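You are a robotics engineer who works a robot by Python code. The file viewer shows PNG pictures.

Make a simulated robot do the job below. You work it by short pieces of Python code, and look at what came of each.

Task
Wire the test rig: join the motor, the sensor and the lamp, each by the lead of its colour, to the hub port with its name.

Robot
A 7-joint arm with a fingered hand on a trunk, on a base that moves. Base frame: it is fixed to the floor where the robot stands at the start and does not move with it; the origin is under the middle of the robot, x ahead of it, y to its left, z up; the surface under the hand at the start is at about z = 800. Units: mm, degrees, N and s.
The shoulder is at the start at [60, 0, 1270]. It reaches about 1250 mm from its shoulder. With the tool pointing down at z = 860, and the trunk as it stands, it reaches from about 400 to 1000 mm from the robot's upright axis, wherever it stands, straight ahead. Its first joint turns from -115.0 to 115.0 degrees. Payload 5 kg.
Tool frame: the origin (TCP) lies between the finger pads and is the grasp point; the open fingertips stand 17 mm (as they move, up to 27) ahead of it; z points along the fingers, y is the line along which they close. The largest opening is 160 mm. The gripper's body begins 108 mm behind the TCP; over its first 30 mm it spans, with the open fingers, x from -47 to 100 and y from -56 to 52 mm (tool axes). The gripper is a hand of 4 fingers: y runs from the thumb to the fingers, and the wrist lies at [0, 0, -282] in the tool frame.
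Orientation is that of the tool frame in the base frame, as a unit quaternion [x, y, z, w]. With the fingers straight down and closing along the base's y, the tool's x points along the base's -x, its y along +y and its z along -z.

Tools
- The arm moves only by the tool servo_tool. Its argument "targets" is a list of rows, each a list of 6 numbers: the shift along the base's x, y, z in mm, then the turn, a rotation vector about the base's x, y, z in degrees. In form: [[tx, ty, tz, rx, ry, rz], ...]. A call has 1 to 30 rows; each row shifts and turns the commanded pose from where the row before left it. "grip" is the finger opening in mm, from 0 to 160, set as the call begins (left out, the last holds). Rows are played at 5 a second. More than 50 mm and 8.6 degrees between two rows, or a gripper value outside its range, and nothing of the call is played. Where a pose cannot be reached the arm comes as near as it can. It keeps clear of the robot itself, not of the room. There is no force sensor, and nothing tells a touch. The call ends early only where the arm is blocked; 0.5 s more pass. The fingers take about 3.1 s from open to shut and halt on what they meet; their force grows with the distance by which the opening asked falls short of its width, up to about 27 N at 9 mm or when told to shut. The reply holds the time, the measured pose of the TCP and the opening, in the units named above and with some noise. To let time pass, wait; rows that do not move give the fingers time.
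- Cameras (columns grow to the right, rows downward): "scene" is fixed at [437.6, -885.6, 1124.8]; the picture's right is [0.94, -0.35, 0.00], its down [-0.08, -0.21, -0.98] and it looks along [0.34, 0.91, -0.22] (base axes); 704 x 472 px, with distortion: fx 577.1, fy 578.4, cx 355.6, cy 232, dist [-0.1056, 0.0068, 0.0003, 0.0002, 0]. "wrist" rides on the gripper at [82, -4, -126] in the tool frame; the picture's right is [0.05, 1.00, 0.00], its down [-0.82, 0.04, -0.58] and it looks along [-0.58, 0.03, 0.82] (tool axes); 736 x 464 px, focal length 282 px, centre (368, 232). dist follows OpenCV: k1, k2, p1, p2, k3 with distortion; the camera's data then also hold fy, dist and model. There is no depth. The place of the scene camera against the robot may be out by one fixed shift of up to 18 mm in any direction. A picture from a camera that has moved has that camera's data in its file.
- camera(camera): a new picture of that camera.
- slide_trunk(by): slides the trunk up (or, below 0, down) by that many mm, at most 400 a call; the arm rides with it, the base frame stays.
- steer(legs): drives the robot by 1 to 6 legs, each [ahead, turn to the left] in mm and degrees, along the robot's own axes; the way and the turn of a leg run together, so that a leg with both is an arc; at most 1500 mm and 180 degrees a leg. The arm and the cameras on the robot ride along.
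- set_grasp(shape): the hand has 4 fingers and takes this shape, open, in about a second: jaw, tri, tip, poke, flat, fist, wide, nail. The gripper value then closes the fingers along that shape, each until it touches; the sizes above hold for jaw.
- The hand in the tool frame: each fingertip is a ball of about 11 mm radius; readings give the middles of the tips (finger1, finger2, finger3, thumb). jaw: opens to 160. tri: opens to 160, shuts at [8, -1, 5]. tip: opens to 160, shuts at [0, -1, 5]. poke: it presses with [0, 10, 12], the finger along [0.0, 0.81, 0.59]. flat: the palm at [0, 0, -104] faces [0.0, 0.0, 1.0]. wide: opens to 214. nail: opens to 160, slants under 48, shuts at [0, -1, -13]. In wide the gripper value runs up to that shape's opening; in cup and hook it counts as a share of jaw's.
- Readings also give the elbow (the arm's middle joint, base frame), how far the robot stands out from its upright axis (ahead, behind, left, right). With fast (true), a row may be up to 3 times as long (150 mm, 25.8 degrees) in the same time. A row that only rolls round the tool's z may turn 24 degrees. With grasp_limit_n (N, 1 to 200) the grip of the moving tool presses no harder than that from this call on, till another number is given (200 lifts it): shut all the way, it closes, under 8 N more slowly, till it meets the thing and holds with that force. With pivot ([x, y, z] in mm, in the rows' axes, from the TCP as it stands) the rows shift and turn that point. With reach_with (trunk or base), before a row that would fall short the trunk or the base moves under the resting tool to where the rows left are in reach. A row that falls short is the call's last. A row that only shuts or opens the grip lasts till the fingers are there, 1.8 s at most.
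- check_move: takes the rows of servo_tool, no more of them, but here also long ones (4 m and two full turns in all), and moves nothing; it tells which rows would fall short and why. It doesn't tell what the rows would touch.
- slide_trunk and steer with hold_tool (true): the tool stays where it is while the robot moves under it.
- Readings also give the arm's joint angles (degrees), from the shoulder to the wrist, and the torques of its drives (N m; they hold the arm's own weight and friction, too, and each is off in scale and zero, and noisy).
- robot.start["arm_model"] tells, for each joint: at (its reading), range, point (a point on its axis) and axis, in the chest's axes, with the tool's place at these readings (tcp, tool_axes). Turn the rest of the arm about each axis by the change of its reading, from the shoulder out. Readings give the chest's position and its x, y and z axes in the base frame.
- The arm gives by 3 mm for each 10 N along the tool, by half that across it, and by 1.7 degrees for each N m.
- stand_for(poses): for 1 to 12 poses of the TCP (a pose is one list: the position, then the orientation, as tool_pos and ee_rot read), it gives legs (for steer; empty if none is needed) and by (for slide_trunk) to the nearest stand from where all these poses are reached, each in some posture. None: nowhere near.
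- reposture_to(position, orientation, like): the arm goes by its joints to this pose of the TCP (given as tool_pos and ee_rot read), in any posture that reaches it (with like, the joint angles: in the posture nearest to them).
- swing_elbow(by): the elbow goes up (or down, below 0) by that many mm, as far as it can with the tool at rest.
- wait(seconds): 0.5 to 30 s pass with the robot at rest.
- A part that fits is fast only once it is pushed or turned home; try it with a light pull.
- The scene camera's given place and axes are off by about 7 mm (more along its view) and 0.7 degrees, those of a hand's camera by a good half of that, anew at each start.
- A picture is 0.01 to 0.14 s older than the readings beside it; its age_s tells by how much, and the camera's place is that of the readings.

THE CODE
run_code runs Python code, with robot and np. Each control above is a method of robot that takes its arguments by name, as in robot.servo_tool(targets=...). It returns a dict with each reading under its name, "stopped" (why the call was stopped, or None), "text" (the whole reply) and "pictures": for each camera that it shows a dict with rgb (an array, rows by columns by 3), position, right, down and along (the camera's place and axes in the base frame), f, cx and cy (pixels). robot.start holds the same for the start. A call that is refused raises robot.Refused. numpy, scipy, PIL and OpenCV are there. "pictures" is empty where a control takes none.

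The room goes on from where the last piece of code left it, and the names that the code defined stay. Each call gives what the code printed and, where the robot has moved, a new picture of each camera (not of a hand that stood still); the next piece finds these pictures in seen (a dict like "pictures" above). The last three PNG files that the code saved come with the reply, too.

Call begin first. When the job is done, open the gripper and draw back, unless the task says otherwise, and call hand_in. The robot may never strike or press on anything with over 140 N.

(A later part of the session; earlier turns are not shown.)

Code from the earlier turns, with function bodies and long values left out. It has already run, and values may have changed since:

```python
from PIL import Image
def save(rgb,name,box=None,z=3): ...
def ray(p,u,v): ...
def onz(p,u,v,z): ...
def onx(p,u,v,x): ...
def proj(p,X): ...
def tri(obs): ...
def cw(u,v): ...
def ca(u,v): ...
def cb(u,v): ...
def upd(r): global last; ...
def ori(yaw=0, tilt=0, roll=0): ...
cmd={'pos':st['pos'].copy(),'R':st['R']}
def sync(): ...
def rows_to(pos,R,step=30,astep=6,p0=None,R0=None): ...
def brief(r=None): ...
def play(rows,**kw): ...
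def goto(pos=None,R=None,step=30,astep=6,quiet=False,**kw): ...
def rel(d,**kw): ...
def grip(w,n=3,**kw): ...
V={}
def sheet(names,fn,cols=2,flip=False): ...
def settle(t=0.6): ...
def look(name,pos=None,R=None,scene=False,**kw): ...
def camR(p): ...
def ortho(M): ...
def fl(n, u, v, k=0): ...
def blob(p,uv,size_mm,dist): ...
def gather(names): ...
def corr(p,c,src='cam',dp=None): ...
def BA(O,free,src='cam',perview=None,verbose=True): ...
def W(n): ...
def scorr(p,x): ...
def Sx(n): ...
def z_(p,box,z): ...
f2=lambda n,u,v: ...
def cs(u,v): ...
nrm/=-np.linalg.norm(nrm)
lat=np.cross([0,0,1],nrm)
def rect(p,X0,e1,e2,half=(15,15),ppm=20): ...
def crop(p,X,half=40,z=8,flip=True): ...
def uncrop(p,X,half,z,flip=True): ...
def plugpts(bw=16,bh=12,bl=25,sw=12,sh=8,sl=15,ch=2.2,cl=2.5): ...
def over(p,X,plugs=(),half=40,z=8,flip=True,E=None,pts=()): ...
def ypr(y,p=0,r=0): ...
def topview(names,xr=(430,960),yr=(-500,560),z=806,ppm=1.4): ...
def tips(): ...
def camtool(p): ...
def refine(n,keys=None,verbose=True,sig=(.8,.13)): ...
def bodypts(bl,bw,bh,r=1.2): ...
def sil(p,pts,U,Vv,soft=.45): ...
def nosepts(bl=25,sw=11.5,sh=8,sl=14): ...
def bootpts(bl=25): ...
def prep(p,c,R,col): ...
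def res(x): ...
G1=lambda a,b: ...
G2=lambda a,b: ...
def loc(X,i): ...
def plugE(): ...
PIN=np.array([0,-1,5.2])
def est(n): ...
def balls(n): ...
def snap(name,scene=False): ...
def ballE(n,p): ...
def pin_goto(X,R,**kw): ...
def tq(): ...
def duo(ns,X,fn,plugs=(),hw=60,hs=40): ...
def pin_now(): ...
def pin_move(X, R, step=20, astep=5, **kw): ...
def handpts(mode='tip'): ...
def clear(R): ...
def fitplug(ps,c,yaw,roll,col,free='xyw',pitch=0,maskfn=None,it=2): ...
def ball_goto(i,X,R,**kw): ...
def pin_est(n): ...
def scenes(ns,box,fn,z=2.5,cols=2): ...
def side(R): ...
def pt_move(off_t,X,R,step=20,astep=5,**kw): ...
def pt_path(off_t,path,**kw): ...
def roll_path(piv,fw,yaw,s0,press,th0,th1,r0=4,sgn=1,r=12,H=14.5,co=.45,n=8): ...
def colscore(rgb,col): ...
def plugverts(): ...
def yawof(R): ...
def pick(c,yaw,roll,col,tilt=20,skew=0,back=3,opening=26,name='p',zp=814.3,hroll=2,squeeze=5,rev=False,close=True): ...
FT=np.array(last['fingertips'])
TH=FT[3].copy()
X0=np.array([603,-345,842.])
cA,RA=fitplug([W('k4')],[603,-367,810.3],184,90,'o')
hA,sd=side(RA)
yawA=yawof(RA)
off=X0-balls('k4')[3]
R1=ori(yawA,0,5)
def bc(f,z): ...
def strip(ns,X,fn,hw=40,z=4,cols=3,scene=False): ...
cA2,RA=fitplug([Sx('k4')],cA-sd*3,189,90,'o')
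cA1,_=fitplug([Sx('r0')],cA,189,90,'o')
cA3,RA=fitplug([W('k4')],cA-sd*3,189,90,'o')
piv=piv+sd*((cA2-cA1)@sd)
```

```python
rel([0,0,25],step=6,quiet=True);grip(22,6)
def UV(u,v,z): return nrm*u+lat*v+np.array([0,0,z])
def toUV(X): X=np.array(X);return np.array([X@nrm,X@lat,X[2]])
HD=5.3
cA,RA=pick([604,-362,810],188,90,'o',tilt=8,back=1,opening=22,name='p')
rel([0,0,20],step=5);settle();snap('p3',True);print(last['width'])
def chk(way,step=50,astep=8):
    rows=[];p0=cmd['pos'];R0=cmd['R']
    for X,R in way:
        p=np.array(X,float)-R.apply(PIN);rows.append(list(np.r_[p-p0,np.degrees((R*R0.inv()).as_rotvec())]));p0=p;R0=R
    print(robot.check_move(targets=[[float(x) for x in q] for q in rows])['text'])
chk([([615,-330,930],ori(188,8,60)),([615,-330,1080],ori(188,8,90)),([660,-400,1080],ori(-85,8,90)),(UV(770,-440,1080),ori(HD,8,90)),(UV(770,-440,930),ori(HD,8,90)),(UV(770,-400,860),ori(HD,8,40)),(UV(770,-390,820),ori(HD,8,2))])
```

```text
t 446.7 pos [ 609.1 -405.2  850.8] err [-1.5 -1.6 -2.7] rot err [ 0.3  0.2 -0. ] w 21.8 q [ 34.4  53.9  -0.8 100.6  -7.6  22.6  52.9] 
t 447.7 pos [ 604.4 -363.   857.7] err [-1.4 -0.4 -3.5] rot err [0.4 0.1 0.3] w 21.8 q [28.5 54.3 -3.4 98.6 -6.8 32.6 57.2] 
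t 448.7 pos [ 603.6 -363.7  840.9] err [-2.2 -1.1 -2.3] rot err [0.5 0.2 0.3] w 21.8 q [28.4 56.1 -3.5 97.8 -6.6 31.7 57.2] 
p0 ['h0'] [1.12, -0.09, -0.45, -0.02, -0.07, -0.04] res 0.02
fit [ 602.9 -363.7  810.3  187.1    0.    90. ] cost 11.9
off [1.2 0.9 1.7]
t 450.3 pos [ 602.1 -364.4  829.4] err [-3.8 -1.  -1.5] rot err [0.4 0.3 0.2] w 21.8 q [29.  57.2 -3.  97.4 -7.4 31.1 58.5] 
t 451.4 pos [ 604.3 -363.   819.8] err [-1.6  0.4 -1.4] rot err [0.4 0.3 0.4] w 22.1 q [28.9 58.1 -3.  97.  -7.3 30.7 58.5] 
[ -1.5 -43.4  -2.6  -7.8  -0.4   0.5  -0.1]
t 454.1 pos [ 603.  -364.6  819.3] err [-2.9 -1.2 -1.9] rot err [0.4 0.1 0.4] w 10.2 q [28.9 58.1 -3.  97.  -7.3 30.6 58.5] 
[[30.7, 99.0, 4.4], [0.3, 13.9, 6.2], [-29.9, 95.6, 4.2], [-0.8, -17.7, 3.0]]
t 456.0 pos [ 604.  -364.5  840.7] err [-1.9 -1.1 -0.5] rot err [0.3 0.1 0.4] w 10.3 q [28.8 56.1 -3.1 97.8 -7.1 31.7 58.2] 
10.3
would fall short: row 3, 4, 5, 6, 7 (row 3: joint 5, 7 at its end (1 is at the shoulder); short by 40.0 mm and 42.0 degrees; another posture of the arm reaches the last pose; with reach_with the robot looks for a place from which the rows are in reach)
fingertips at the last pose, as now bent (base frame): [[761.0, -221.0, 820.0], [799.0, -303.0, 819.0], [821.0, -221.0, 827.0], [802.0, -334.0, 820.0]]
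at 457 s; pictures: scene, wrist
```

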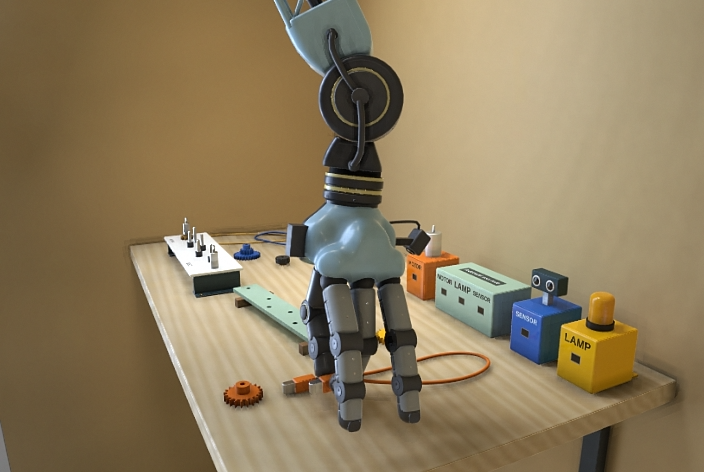

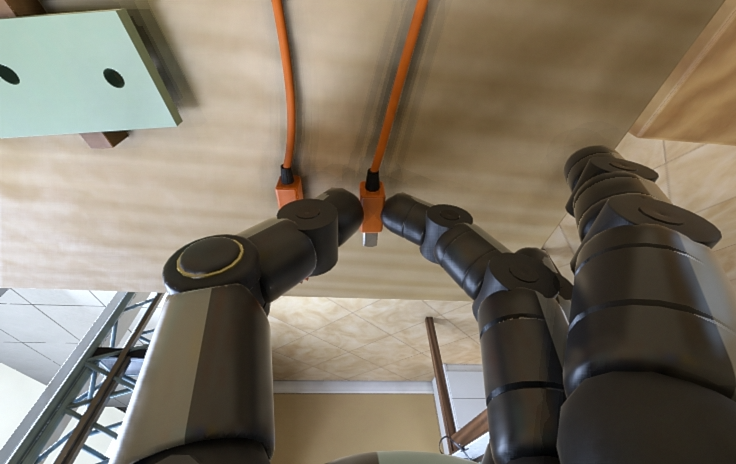

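```python
chk([([615,-350,1050],ori(188,8,20)),([660,-400,1050],ori(-85,8,20)),(UV(770,-440,1050),ori(HD,8,20)),(UV(770,-440,1000),ori(HD,8,60)),(UV(770,-440,930),ori(HD,8,90)),(UV(770,-400,860),ori(HD,8,40)),(UV(770,-390,820),ori(HD,8,2))])
chk([([615,-350,1050],ori(188,8,20)),([660,-400,1050],ori(-85,8,20)),(UV(770,-440,1050),ori(HD,8,0)),(UV(770,-440,1000),ori(HD,8,-60)),(UV(770,-440,950),ori(HD,8,-90)),(UV(770,-200,950),ori(HD,8,-90)),(UV(770,-240,870),ori(HD,8,0))])
pin_move([615,-350,900],ori(188,8,20));settle();snap('s1',True)
pin_move([615,-350,980],ori(188,8,20));settle();snap('s2',True)
pin_move([615,-350,1050],ori(188,8,20));settle(1);snap('s3',True)
scenes(['s1','s2','s3'],(230,100,550,430),'a.png',1.7,3)
```

```text
would fall short: row 5, 6 (row 5: the arm is stretched; short by 70.0 mm and 28.0 degrees; another posture of the arm reaches the last pose; with reach_with the robot looks for a place from which the rows are in reach)
fingertips at the last pose, as now bent (base frame): [[761.0, -221.0, 820.0], [799.0, -303.0, 819.0], [821.0, -221.0, 827.0], [802.0, -334.0, 820.0]]
every row is in reach
fingertips at the last pose, as now bent (base frame): [[747.0, -72.0, 866.0], [785.0, -154.0, 868.0], [807.0, -71.0, 874.0], [788.0, -185.0, 870.0]]
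t 457.8 pos [ 614.2 -347.7  905.5] err [-1.4  1.4  0.3] rot err [ 0.5  0.2 -0.1] w 9.9 q [  6.8  50.9 -21.3 107.1 -12.4  22.6  74.6] 
t 459.7 pos [ 613.7 -346.8  984.2] err [-1.9  2.3 -1. ] rot err [ 0.4  0.3 -0. ] w 9.3 q [  6.7  42.8 -21.4 108.5 -13.9  28.8  73.1] 
t 461.9 pos [ 613.7 -350.  1052.8] err [-1.9 -0.9 -2.4] rot err [ 0.3  0.4 -0. ] w 9.7 q [  6.2  36.6 -22.3 108.2 -13.9  34.9  70.7]
at 463 s; pictures: scene, wrist, a.png
```

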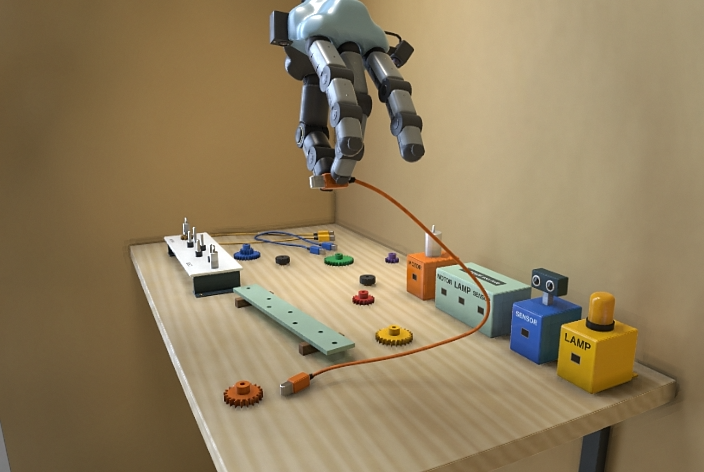

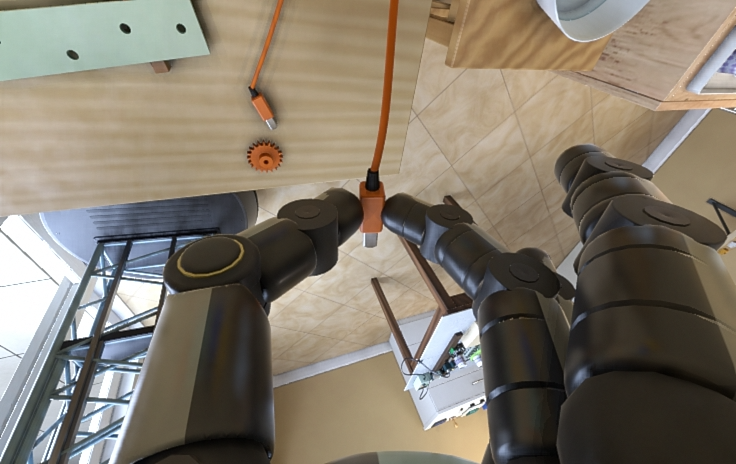

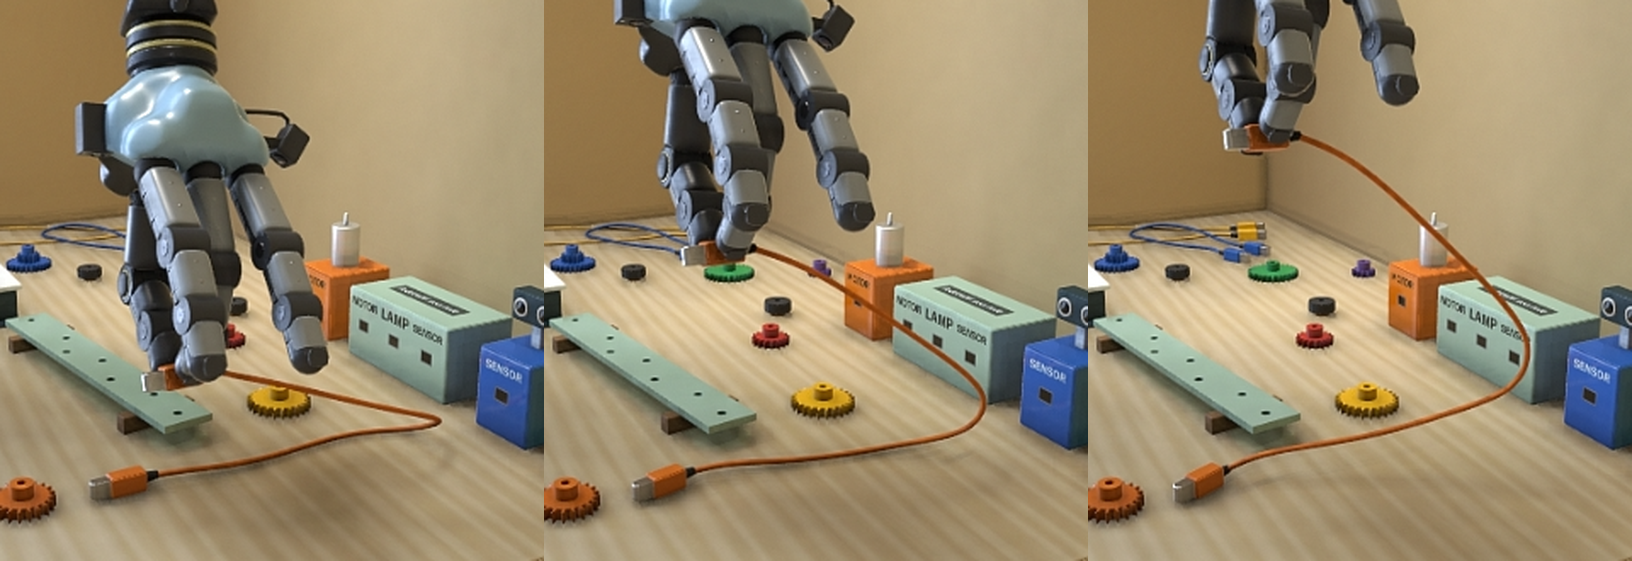

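```python
pin_move([630,-365,1100],ori(188,8,30),step=12);settle();snap('s1',True)
pin_move([640,-375,1150],ori(188,8,30),step=12);settle();snap('s2',True)
pin_move([640,-385,1210],ori(188,8,30),step=12);settle(1);snap('s3',True)
scenes(['s1','s2','s3'],(230,0,550,430),'a.png',1.7,3)
```

```text
t 464.7 pos [ 627.9 -363.4 1105.1] err [-2.6 -0.2  0.1] rot err [ 0.6  0.4 -0.3] w 9.6 q [ -3.   35.5 -30.7 108.  -21.8  35.2  79.8] 
t 466.8 pos [ 639.5 -373.9 1153.1] err [-1.  -0.7 -1.9] rot err [ 0.6  0.4 -0.3] w 9.6 q [ -2.1  32.5 -30.6 104.6 -21.1  40.5  76.3] 
t 469.4 pos [ 638.6 -383.2 1213.3] err [-1.9  0.  -1.7] rot err [ 0.5  0.4 -0.3] w 9.6 q [ -1.6  28.6 -31.  101.8 -20.8  46.   72.7]
at 471 s; pictures: scene, wrist, a.png
```

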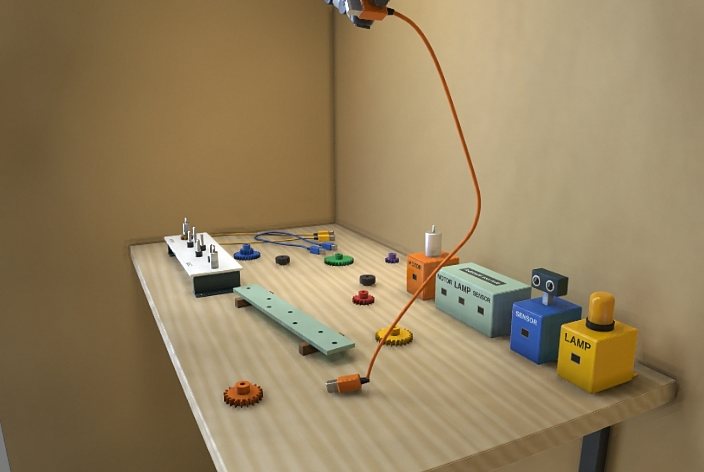

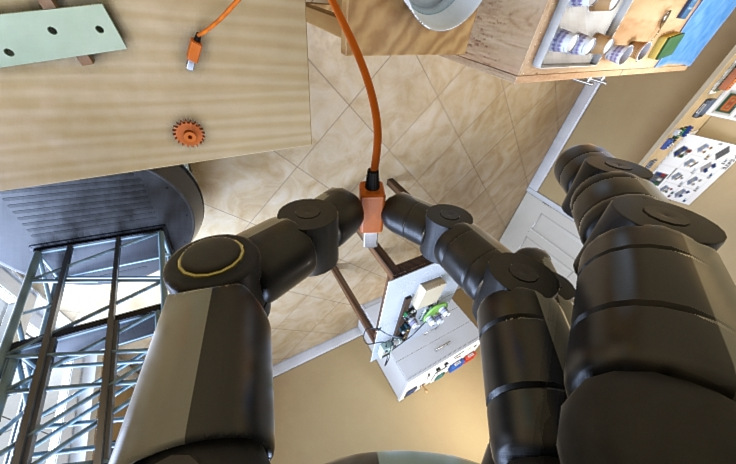

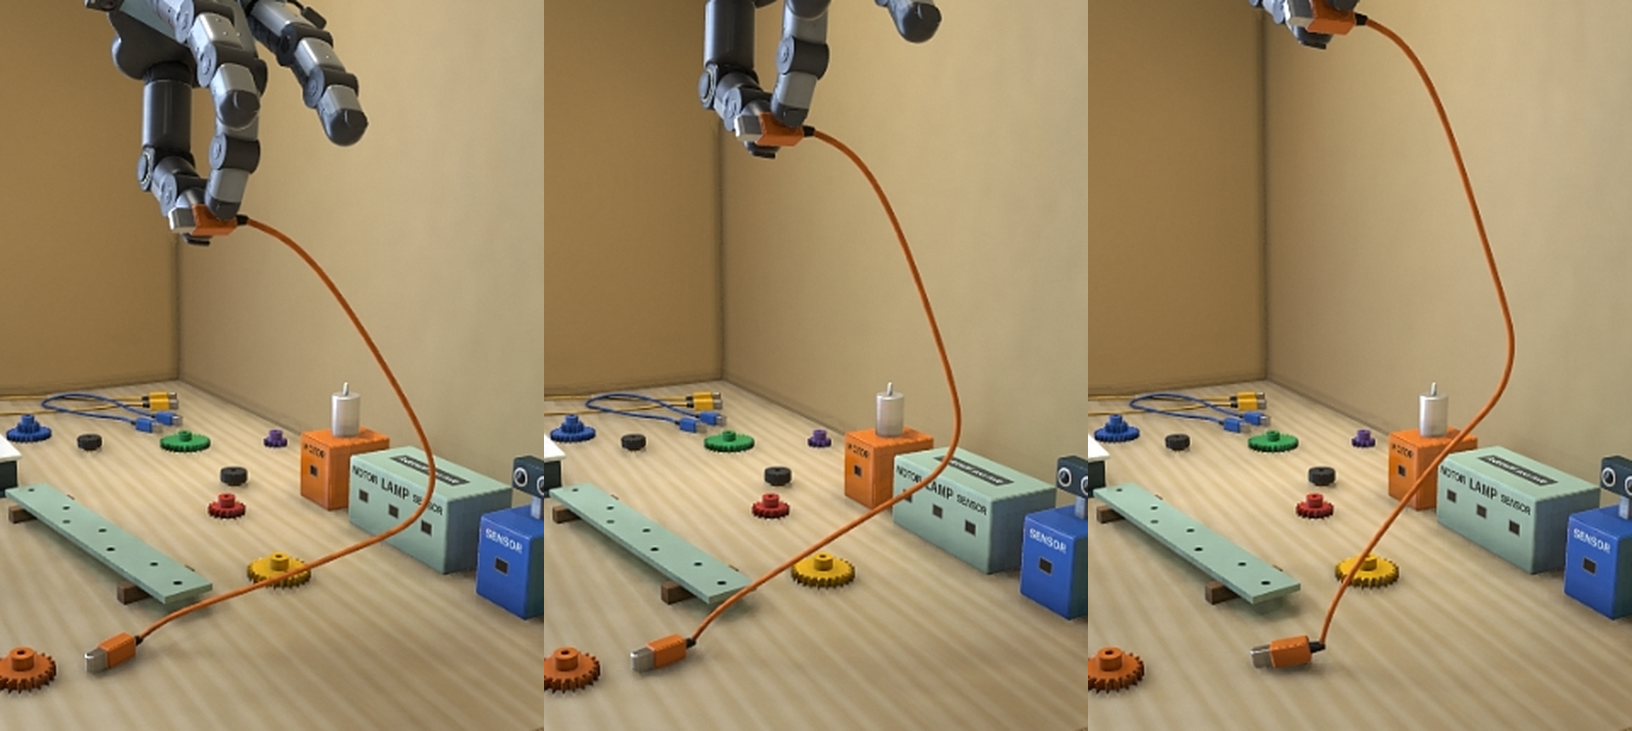

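```python
pin_move([640,-385,1260],ori(188,8,20),step=10);settle();snap('s1',True)
pin_move([640,-385,1300],ori(188,8,10),step=8);settle();snap('s2',True)
pin_move([640,-385,1350],ori(188,8,10),step=8);settle(1);snap('s3',True);print(last['text'])
scenes(['s1','s2','s3'],(230,0,550,430),'a.png',1.7,3)
```

```text
t 472.4 pos [ 638.6 -384.4 1264.6] err [-2.  -0.3 -0.6] rot err [ 0.4 -0.1  0.2] w 10.1 q [  6.   26.  -26.   94.3 -11.1  57.1  59.9] 
t 474.9 pos [ 638.  -385.1 1302.7] err [-2.7 -0.1 -2.5] rot err [0.2 0.3 0. ] w 10.1 q [ 12.3  26.7 -22.9  85.9  -3.   69.3  50.6] 
t 478.6 pos [ 639.3 -386.9 1354.2] err [-1.4 -1.9 -1. ] rot err [0.2 0.3 0. ] w 10.1 q [ 12.4  25.3 -23.3  81.5  -3.3  74.8  49.8] 
clock: 480.1
tool_pos: [638.0, -387.1, 1353.4]
ee_rot: [0.992, 0.064, -0.067, 0.09]
width: 10.1
shape: tip
fingertips: [[29.4, 94.7, 4.7], [0.3, 13.9, 6.2], [-30.9, 94.3, 3.9], [-0.1, -17.1, 4.0]]
joint angles: [12.4, 25.3, -23.3, 81.5, -3.3, 74.8, 49.8]
joint torques: [-1.25, -33.97, -6.49, -17.33, -0.9, 0.43, -0.04]
elbow: [299.5, -70.1, 1702.2]
trunk travel left (down, up): [-625.0, 365.0]
robot x, y, heading: [-0.1, -1.2, -0.3]
stands out: [762.0, 310.0, 350.0, 498.0]
chest position: [0.1, 0.3, 1271.2]
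chest axes: [[1.0, 0.0, -0.0001], [0.0, 1.0, 0.0], [0.0001, 0.0, 1.0]]
at 480 s; pictures: scene, wrist, a.png
```

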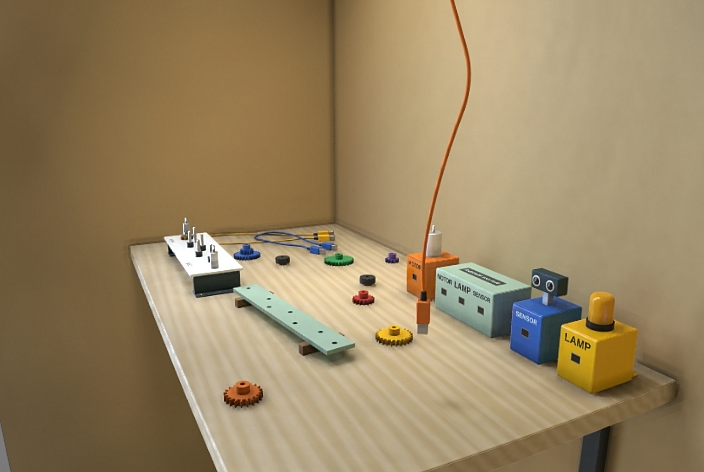

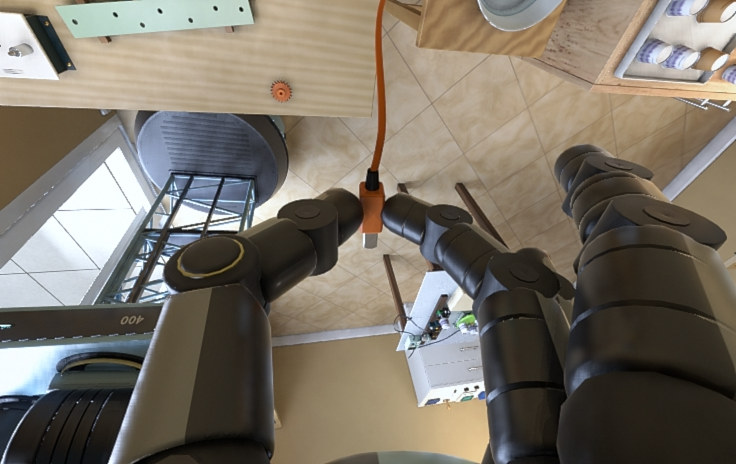

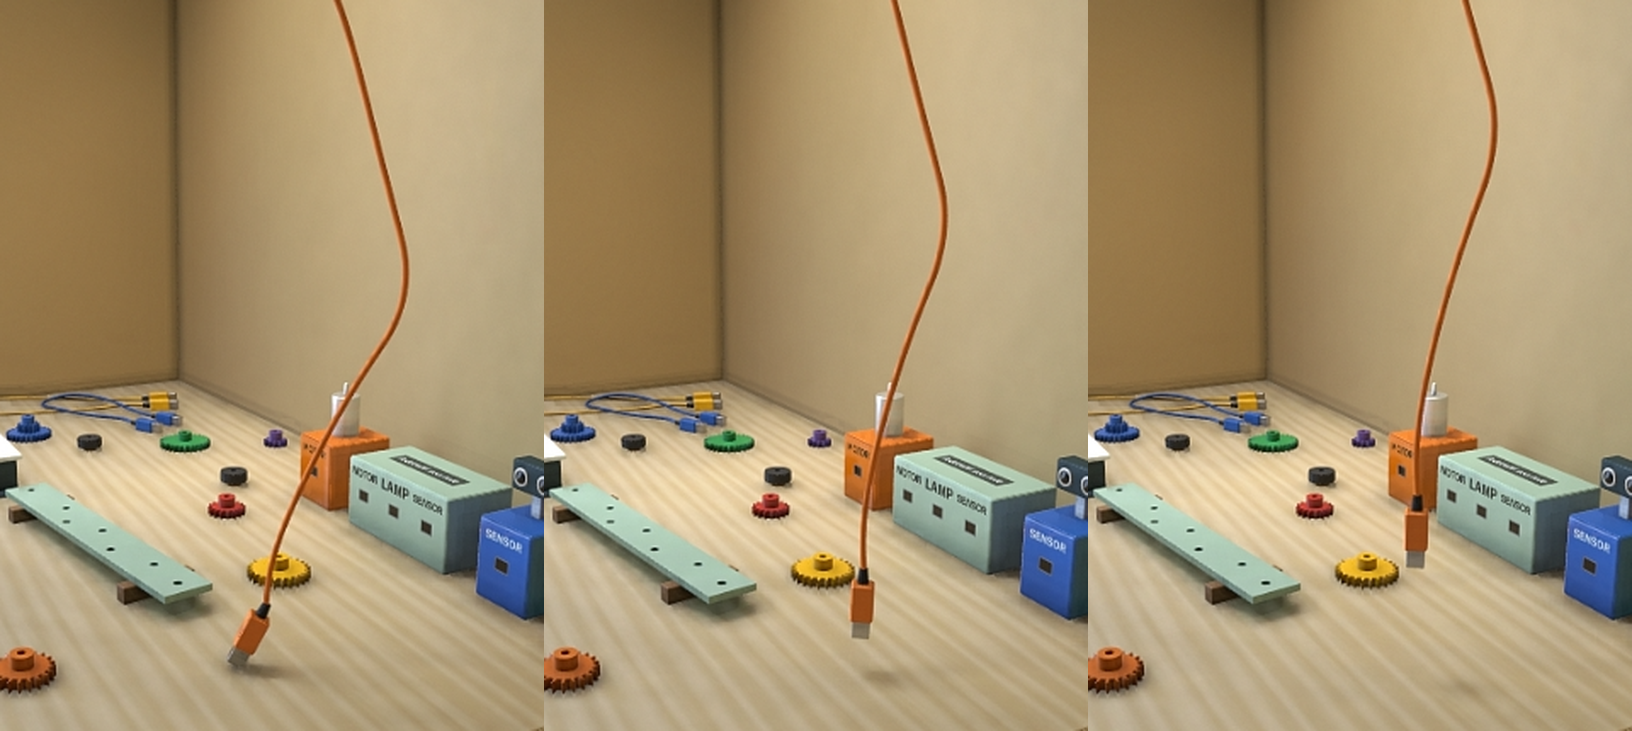

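```python
pin_move([590,-350,1330],ori(245,8,30),step=10,astep=4);settle(2);snap('s1',True)
pin_move([585,-350,1285],None,step=6);settle(1);snap('s2',True)
scenes(['s1','s2'],(230,150,550,450),'a.png',2.5,2)
```

```text
t 483.7 pos [ 587.1 -349.7 1333. ] err [-1.7 -1.1 -2. ] rot err [-0.1  0.2 -0.3] w 9.7 q [ 14.5   3.  -17.4 116.9  -8.3  30.1   1.9] 
t 489.8 pos [ 582.4 -350.8 1287.6] err [-1.4 -2.2 -2.4] rot err [-0.2  0.3  0.1] w 8.9 q [ 15.1   5.1 -17.6 120.6  -7.3  24.2   0.7]
at 491 s; pictures: scene, wrist, a.png
```

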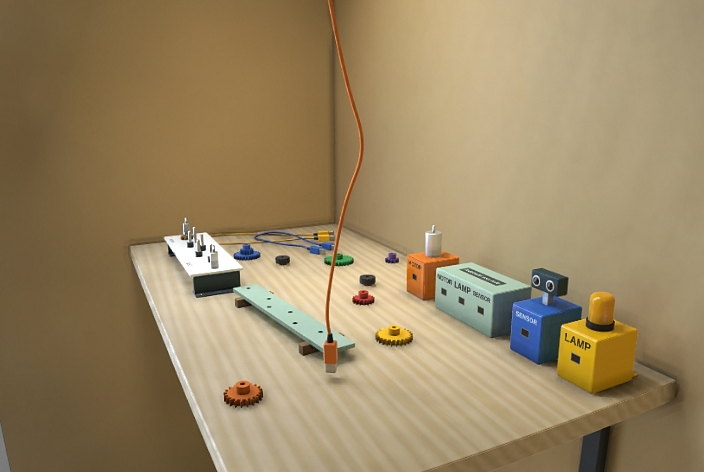

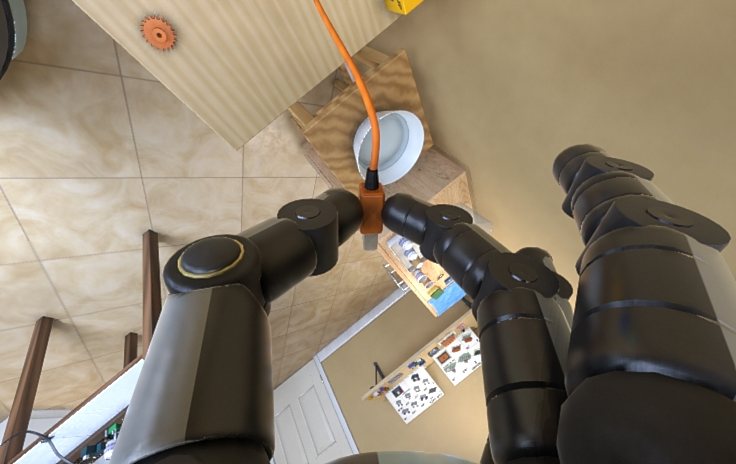

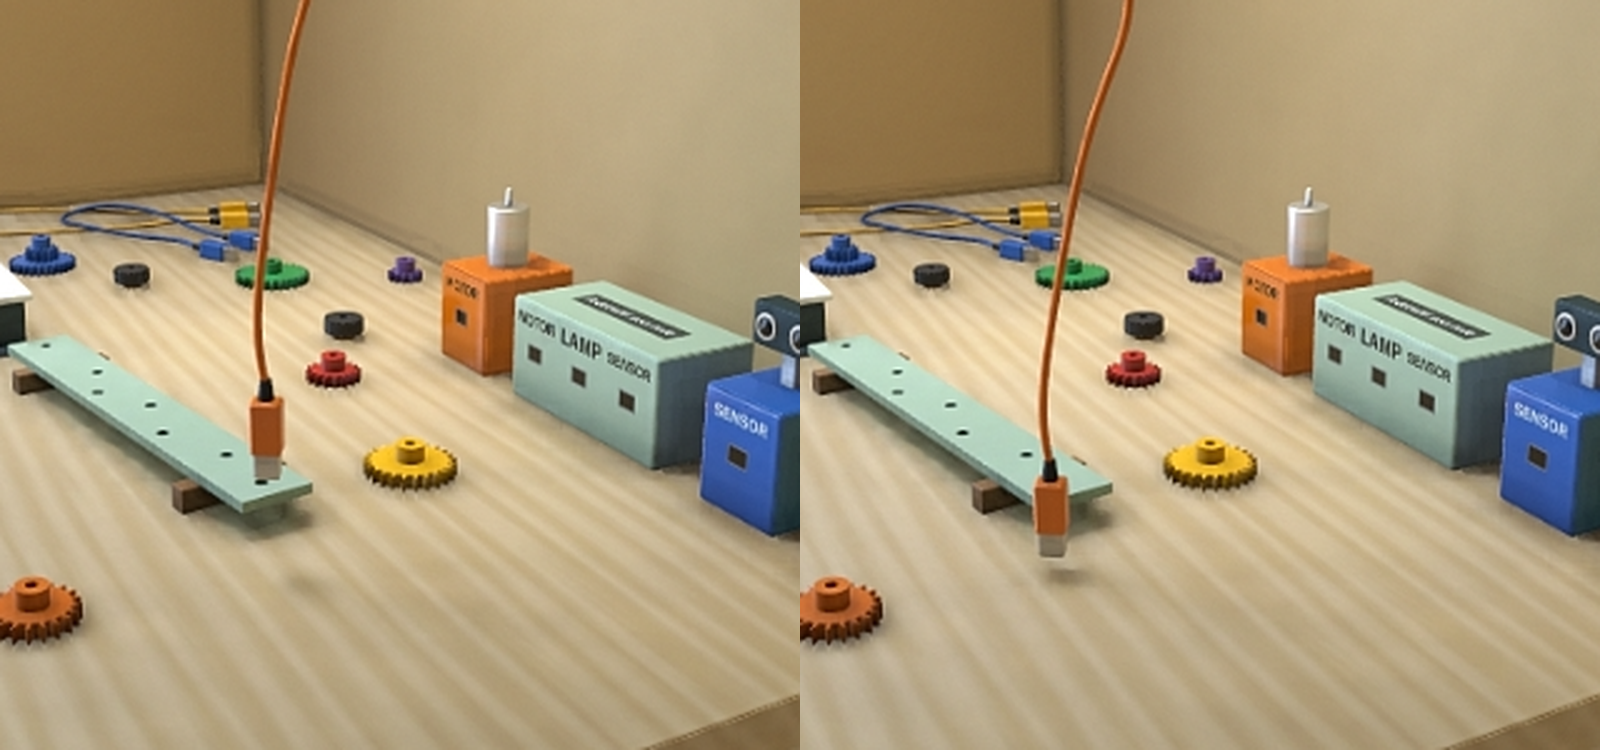

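```python
pin_move([592,-405,1290],ori(280,8,30),step=8,astep=4);settle(2);snap('s3',True)
ims=[np.array(Image.fromarray(V['s_'+n]['rgb']).crop(b).resize((600,900),Image.BICUBIC)) for n,b in [('s2',(310,325,350,385)),('s3',(305,335,365,425))]]
Image.fromarray(np.hstack(ims)).save('a.png')
```

```text
t 493.4 pos [ 588.9 -404.1 1295.8] err [-1.3  0.5  0.8] rot err [-0.4  0.2  0.3] w 9.6 q [ 39.1  11.   -7.  112.   34.9  37.5 -78.4]
at 496 s; pictures: scene, wrist, a.png
```

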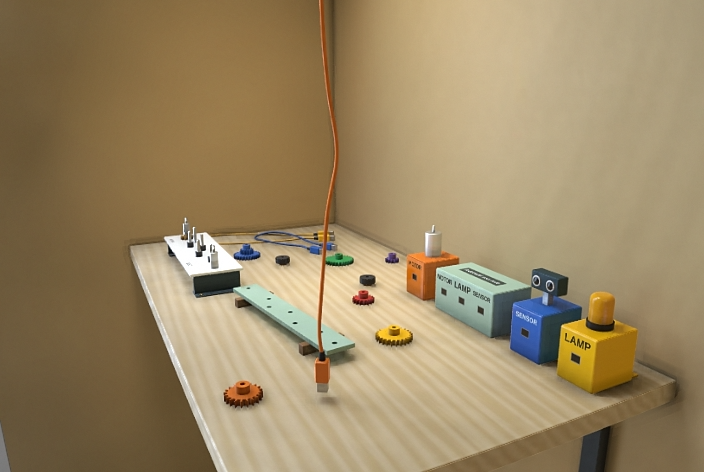

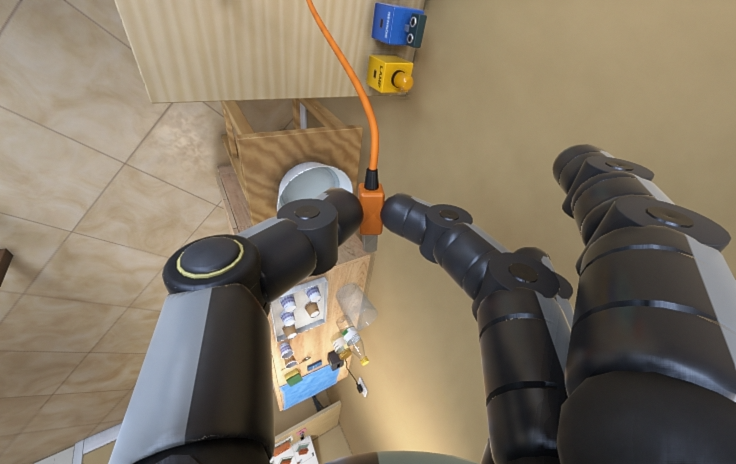

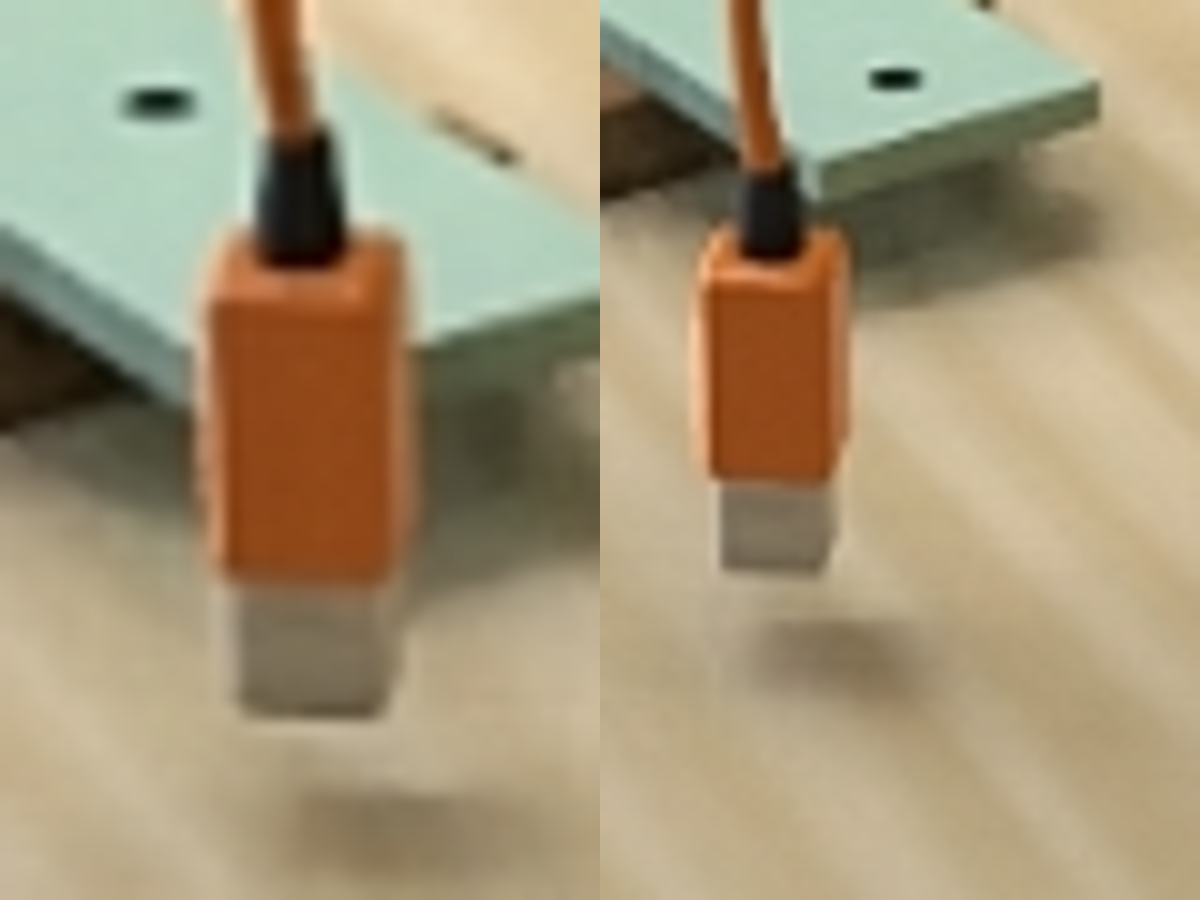

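```python
settle(10);snap('s4',True)
pin_move([592,-405,1290],ori(325,8,30),step=8,astep=4);settle(1);snap('s5',True)
settle(10);snap('s6',True)
ims=[np.array(Image.fromarray(V['s_'+n]['rgb']).crop(b).resize((480,600),Image.BICUBIC)) for n,b in [('s4',(280,320,360,420)),('s5',(280,320,360,420)),('s6',(280,320,360,420))]]
Image.fromarray(np.hstack(ims)).save('a.png')
```

```text
t 509.4 pos [ 588.1 -406.3 1294.6] err [-2.3 -0.3 -0.4] rot err [-0.3 -0.1 -0.1] w 9.3 q [  49.3   21.4   -1.    97.2   34.8   65.3 -119.1]
at 523 s; pictures: scene, wrist, a.png
```

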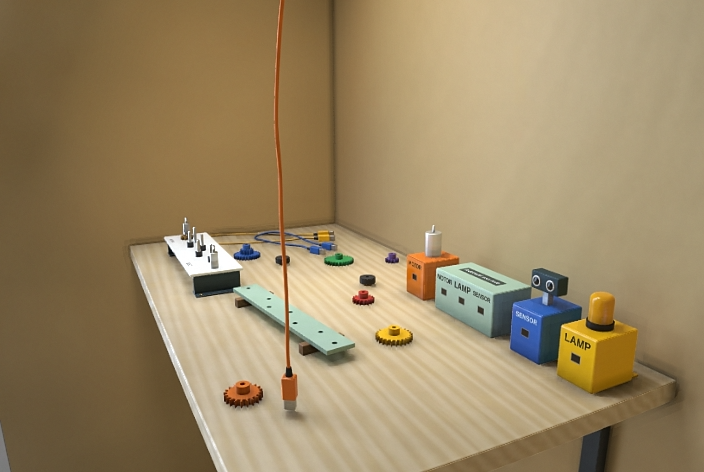

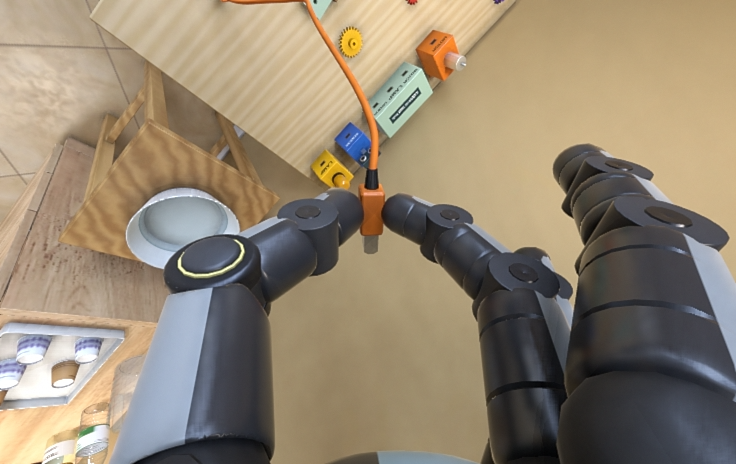

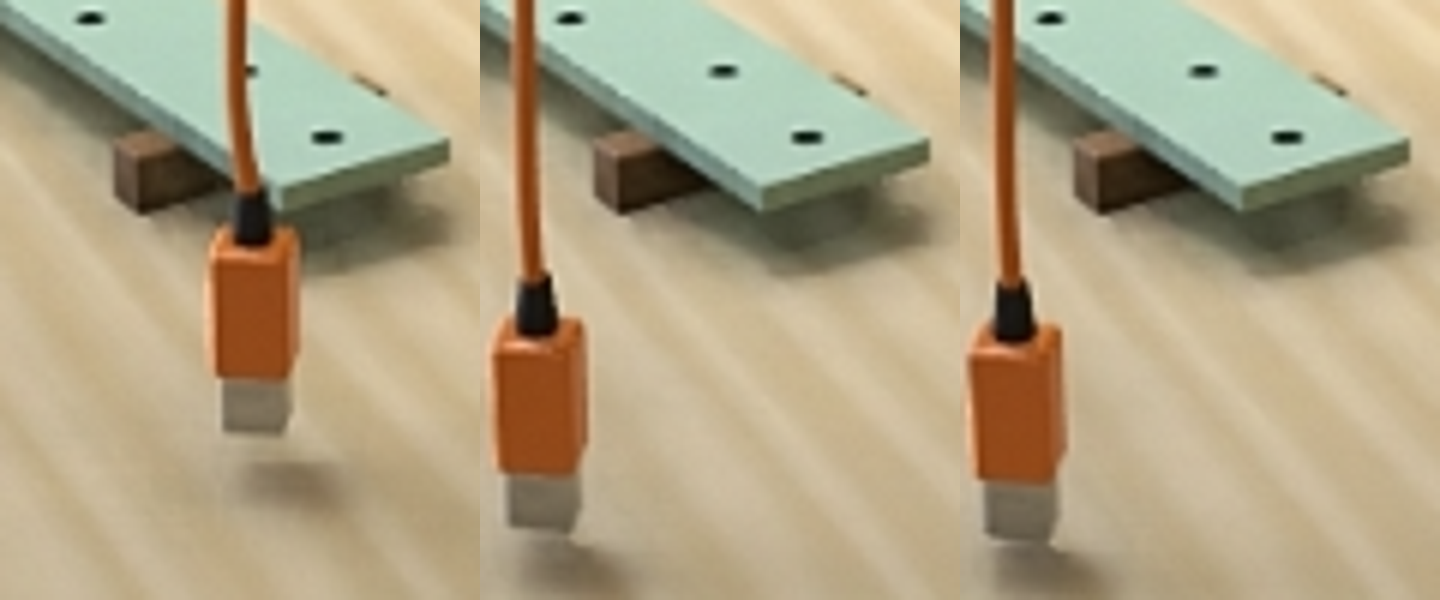

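```python
pin_move([600,-400,1330],ori(365,8,5),step=8,astep=4)
pin_move(UV(830,-435,1320),None,step=10);settle(2)
pin_move(UV(830,-435,1290),None,step=5);settle(1);snap('s1',True)
scenes(['s1'],(380,250,680,450),'a.png',4,1)
print(pin_now(),last['joint angles'])
```

```text
t 525.6 pos [ 597.  -399.4 1335.1] err [-2.2  0.1 -0.1] rot err [-0.2 -0.4  0.3] w 9.7 q [  42.    19.5    1.8   90.1    9.4   68.1 -138.6] 
t 532.1 pos [ 862.1 -356.  1323.6] err [-3.8  0.  -1.6] rot err [-0.2 -0.3  0.2] w 10.1 q [  28.3   46.4    4.2   46.8    5.3   82.1 -120.9] 
t 536.7 pos [ 861.2 -356.1 1292.9] err [-4.7 -0.1 -2.3] rot err [-0.2 -0.4  0.1] w 9.4 q [  28.5   46.4    4.4   50.5    5.3   78.3 -121.3] 
[ 866.6 -356.5 1290. ] [28.5, 46.4, 4.4, 50.5, 5.3, 78.3, -121.3]
at 538 s; pictures: scene, wrist, a.png
```

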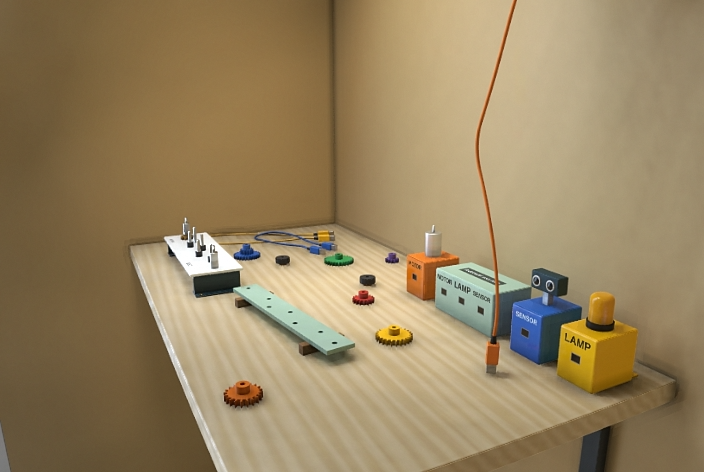

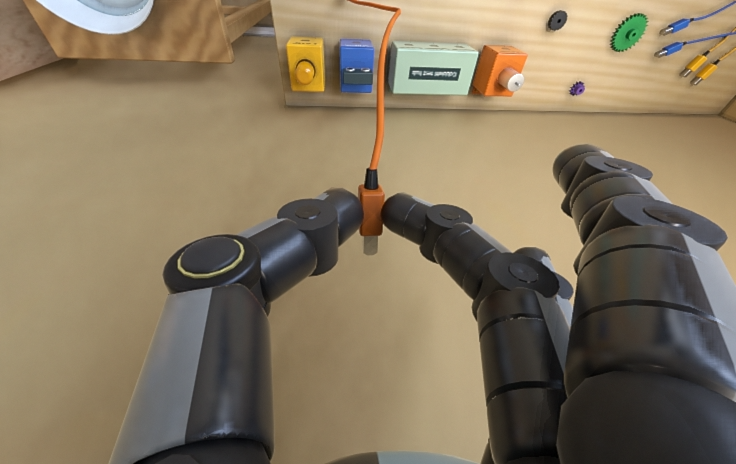

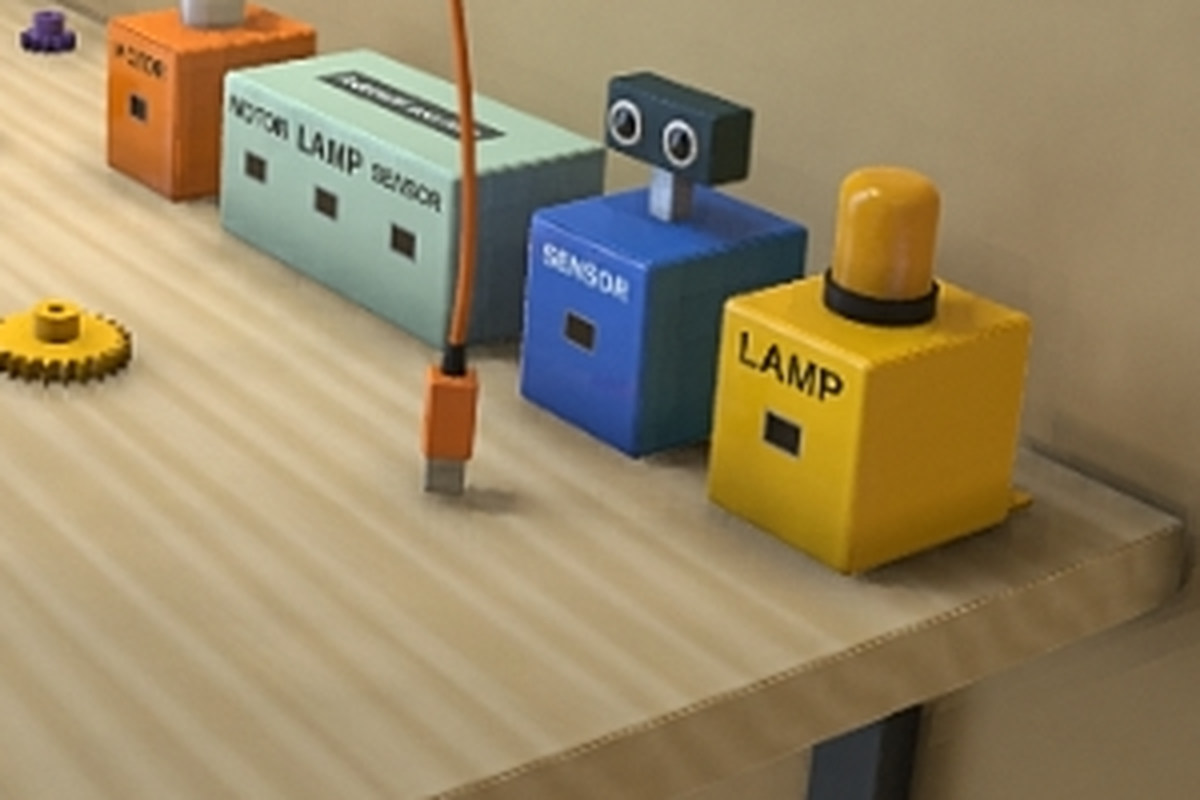

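```python
print(toUV(onz(Sx('s1'),491,373,806)))
pin_move(UV(818,-455,1278),None,step=4);
pin_move(UV(800,-485,1262),None,step=5);settle();snap('s2',True)
pin_move(UV(780,-495,1225),None,step=6);settle();snap('s3',True)
pin_move(UV(765,-470,1150),None,step=10);settle();snap('s4',True)
scenes(['s2','s3','s4'],(380,250,600,450),'a.png',2.4,3)
```

```text
[ 764.4 -440.8  806. ]
t 539.6 pos [ 852.  -375.2 1280.5] err [-3.8  1.8 -2.7] rot err [-0.2 -0.4  0.1] w 9.4 q [  30.1   46.6    4.5   51.7    5.4   77.2 -123. ] 
t 542.0 pos [ 836.8 -408.2 1264.1] err [-3.8  0.4 -3.1] rot err [-0.2 -0.4  0.1] w 9.3 q [  32.5   47.3    4.7   52.5    5.4   76.1 -125.5] 
t 544.7 pos [ 819.5 -419.2 1228.2] err [-2.1  1.2 -2. ] rot err [-0.3 -0.4  0.1] w 9.3 q [  34.2   46.4    4.9   58.6    5.5   71.1 -127.4] 
t 547.8 pos [ 801.7 -397.3 1153. ] err [-2.7 -0.4 -2.2] rot err [-0.3 -0.4  0.1] w 9.3 q [  34.3   45.5    5.6   70.1    5.5   60.5 -127.9]
at 548 s; pictures: scene, wrist, a.png
```

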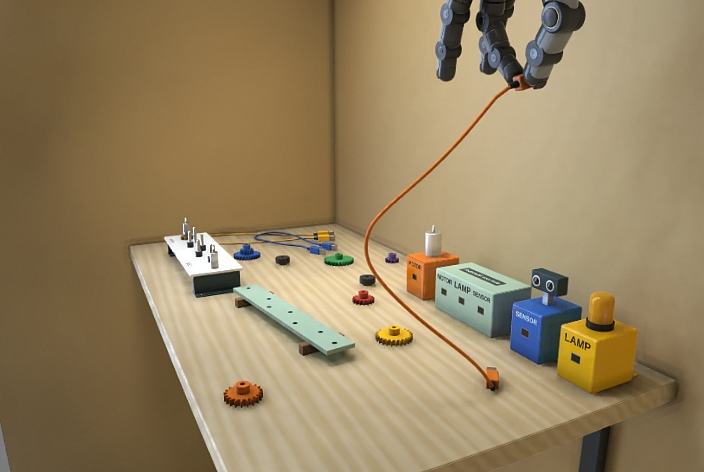

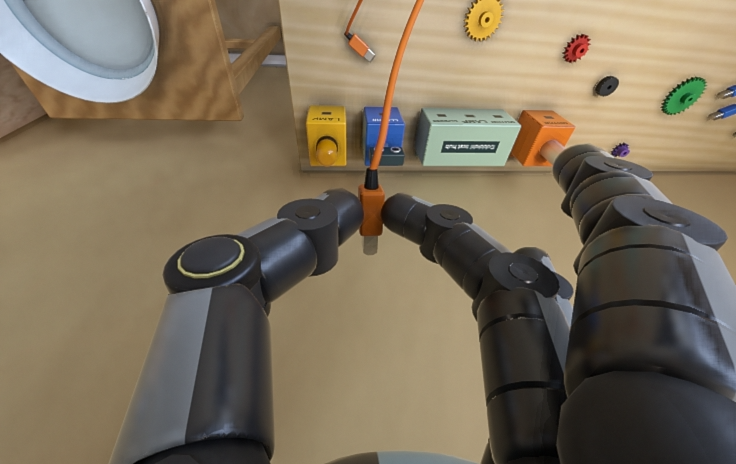

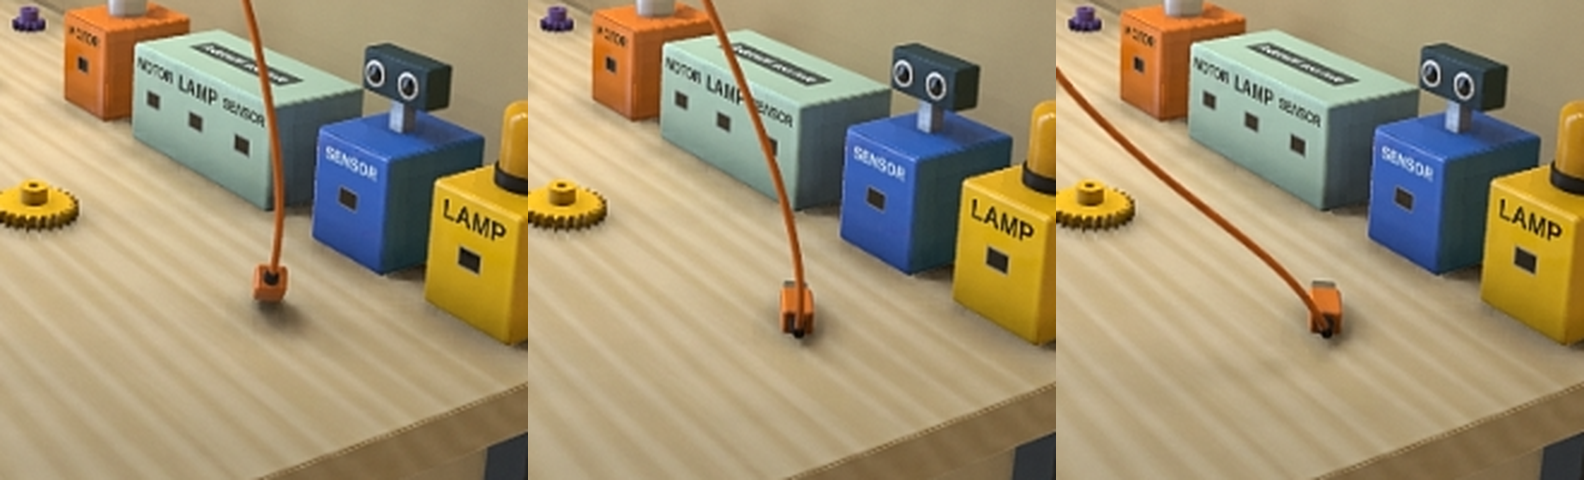

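```python
pin_move(UV(770,-440,1030),ori(HD,8,5),step=15);settle();snap('s2',True)
pin_move(UV(775,-410,920),None,step=15);settle();snap('s3',True)
pin_move(UV(780,-400,850),ori(HD,8,2),step=10);settle();snap('s4',True)
scenes(['s2','s3','s4'],(260,200,600,450),'a.png',1.6,3)
```

```text
t 550.7 pos [ 801.5 -366.2 1033.8] err [-5.1  0.3 -1.4] rot err [-0.3 -0.4 -0.2] w 9.3 q [  32.2   50.6    5.1   76.5    6.2   48.8 -127.8] 
t 553.9 pos [ 806.  -335.4  923.4] err [-2.8  0.8 -1.8] rot err [-0.3 -0.4 -0.2] w 9.3 q [  30.2   57.3    4.9   78.8    6.9   39.7 -127.7] 
t 556.5 pos [ 809.5 -324.3  852.6] err [-3.3  1.2 -2.6] rot err [-0.4 -0.2  0.2] w 9.3 q [  27.4   62.5    3.3   78.4    4.9   33.1 -125.4]
at 557 s; pictures: scene, wrist, a.png
```

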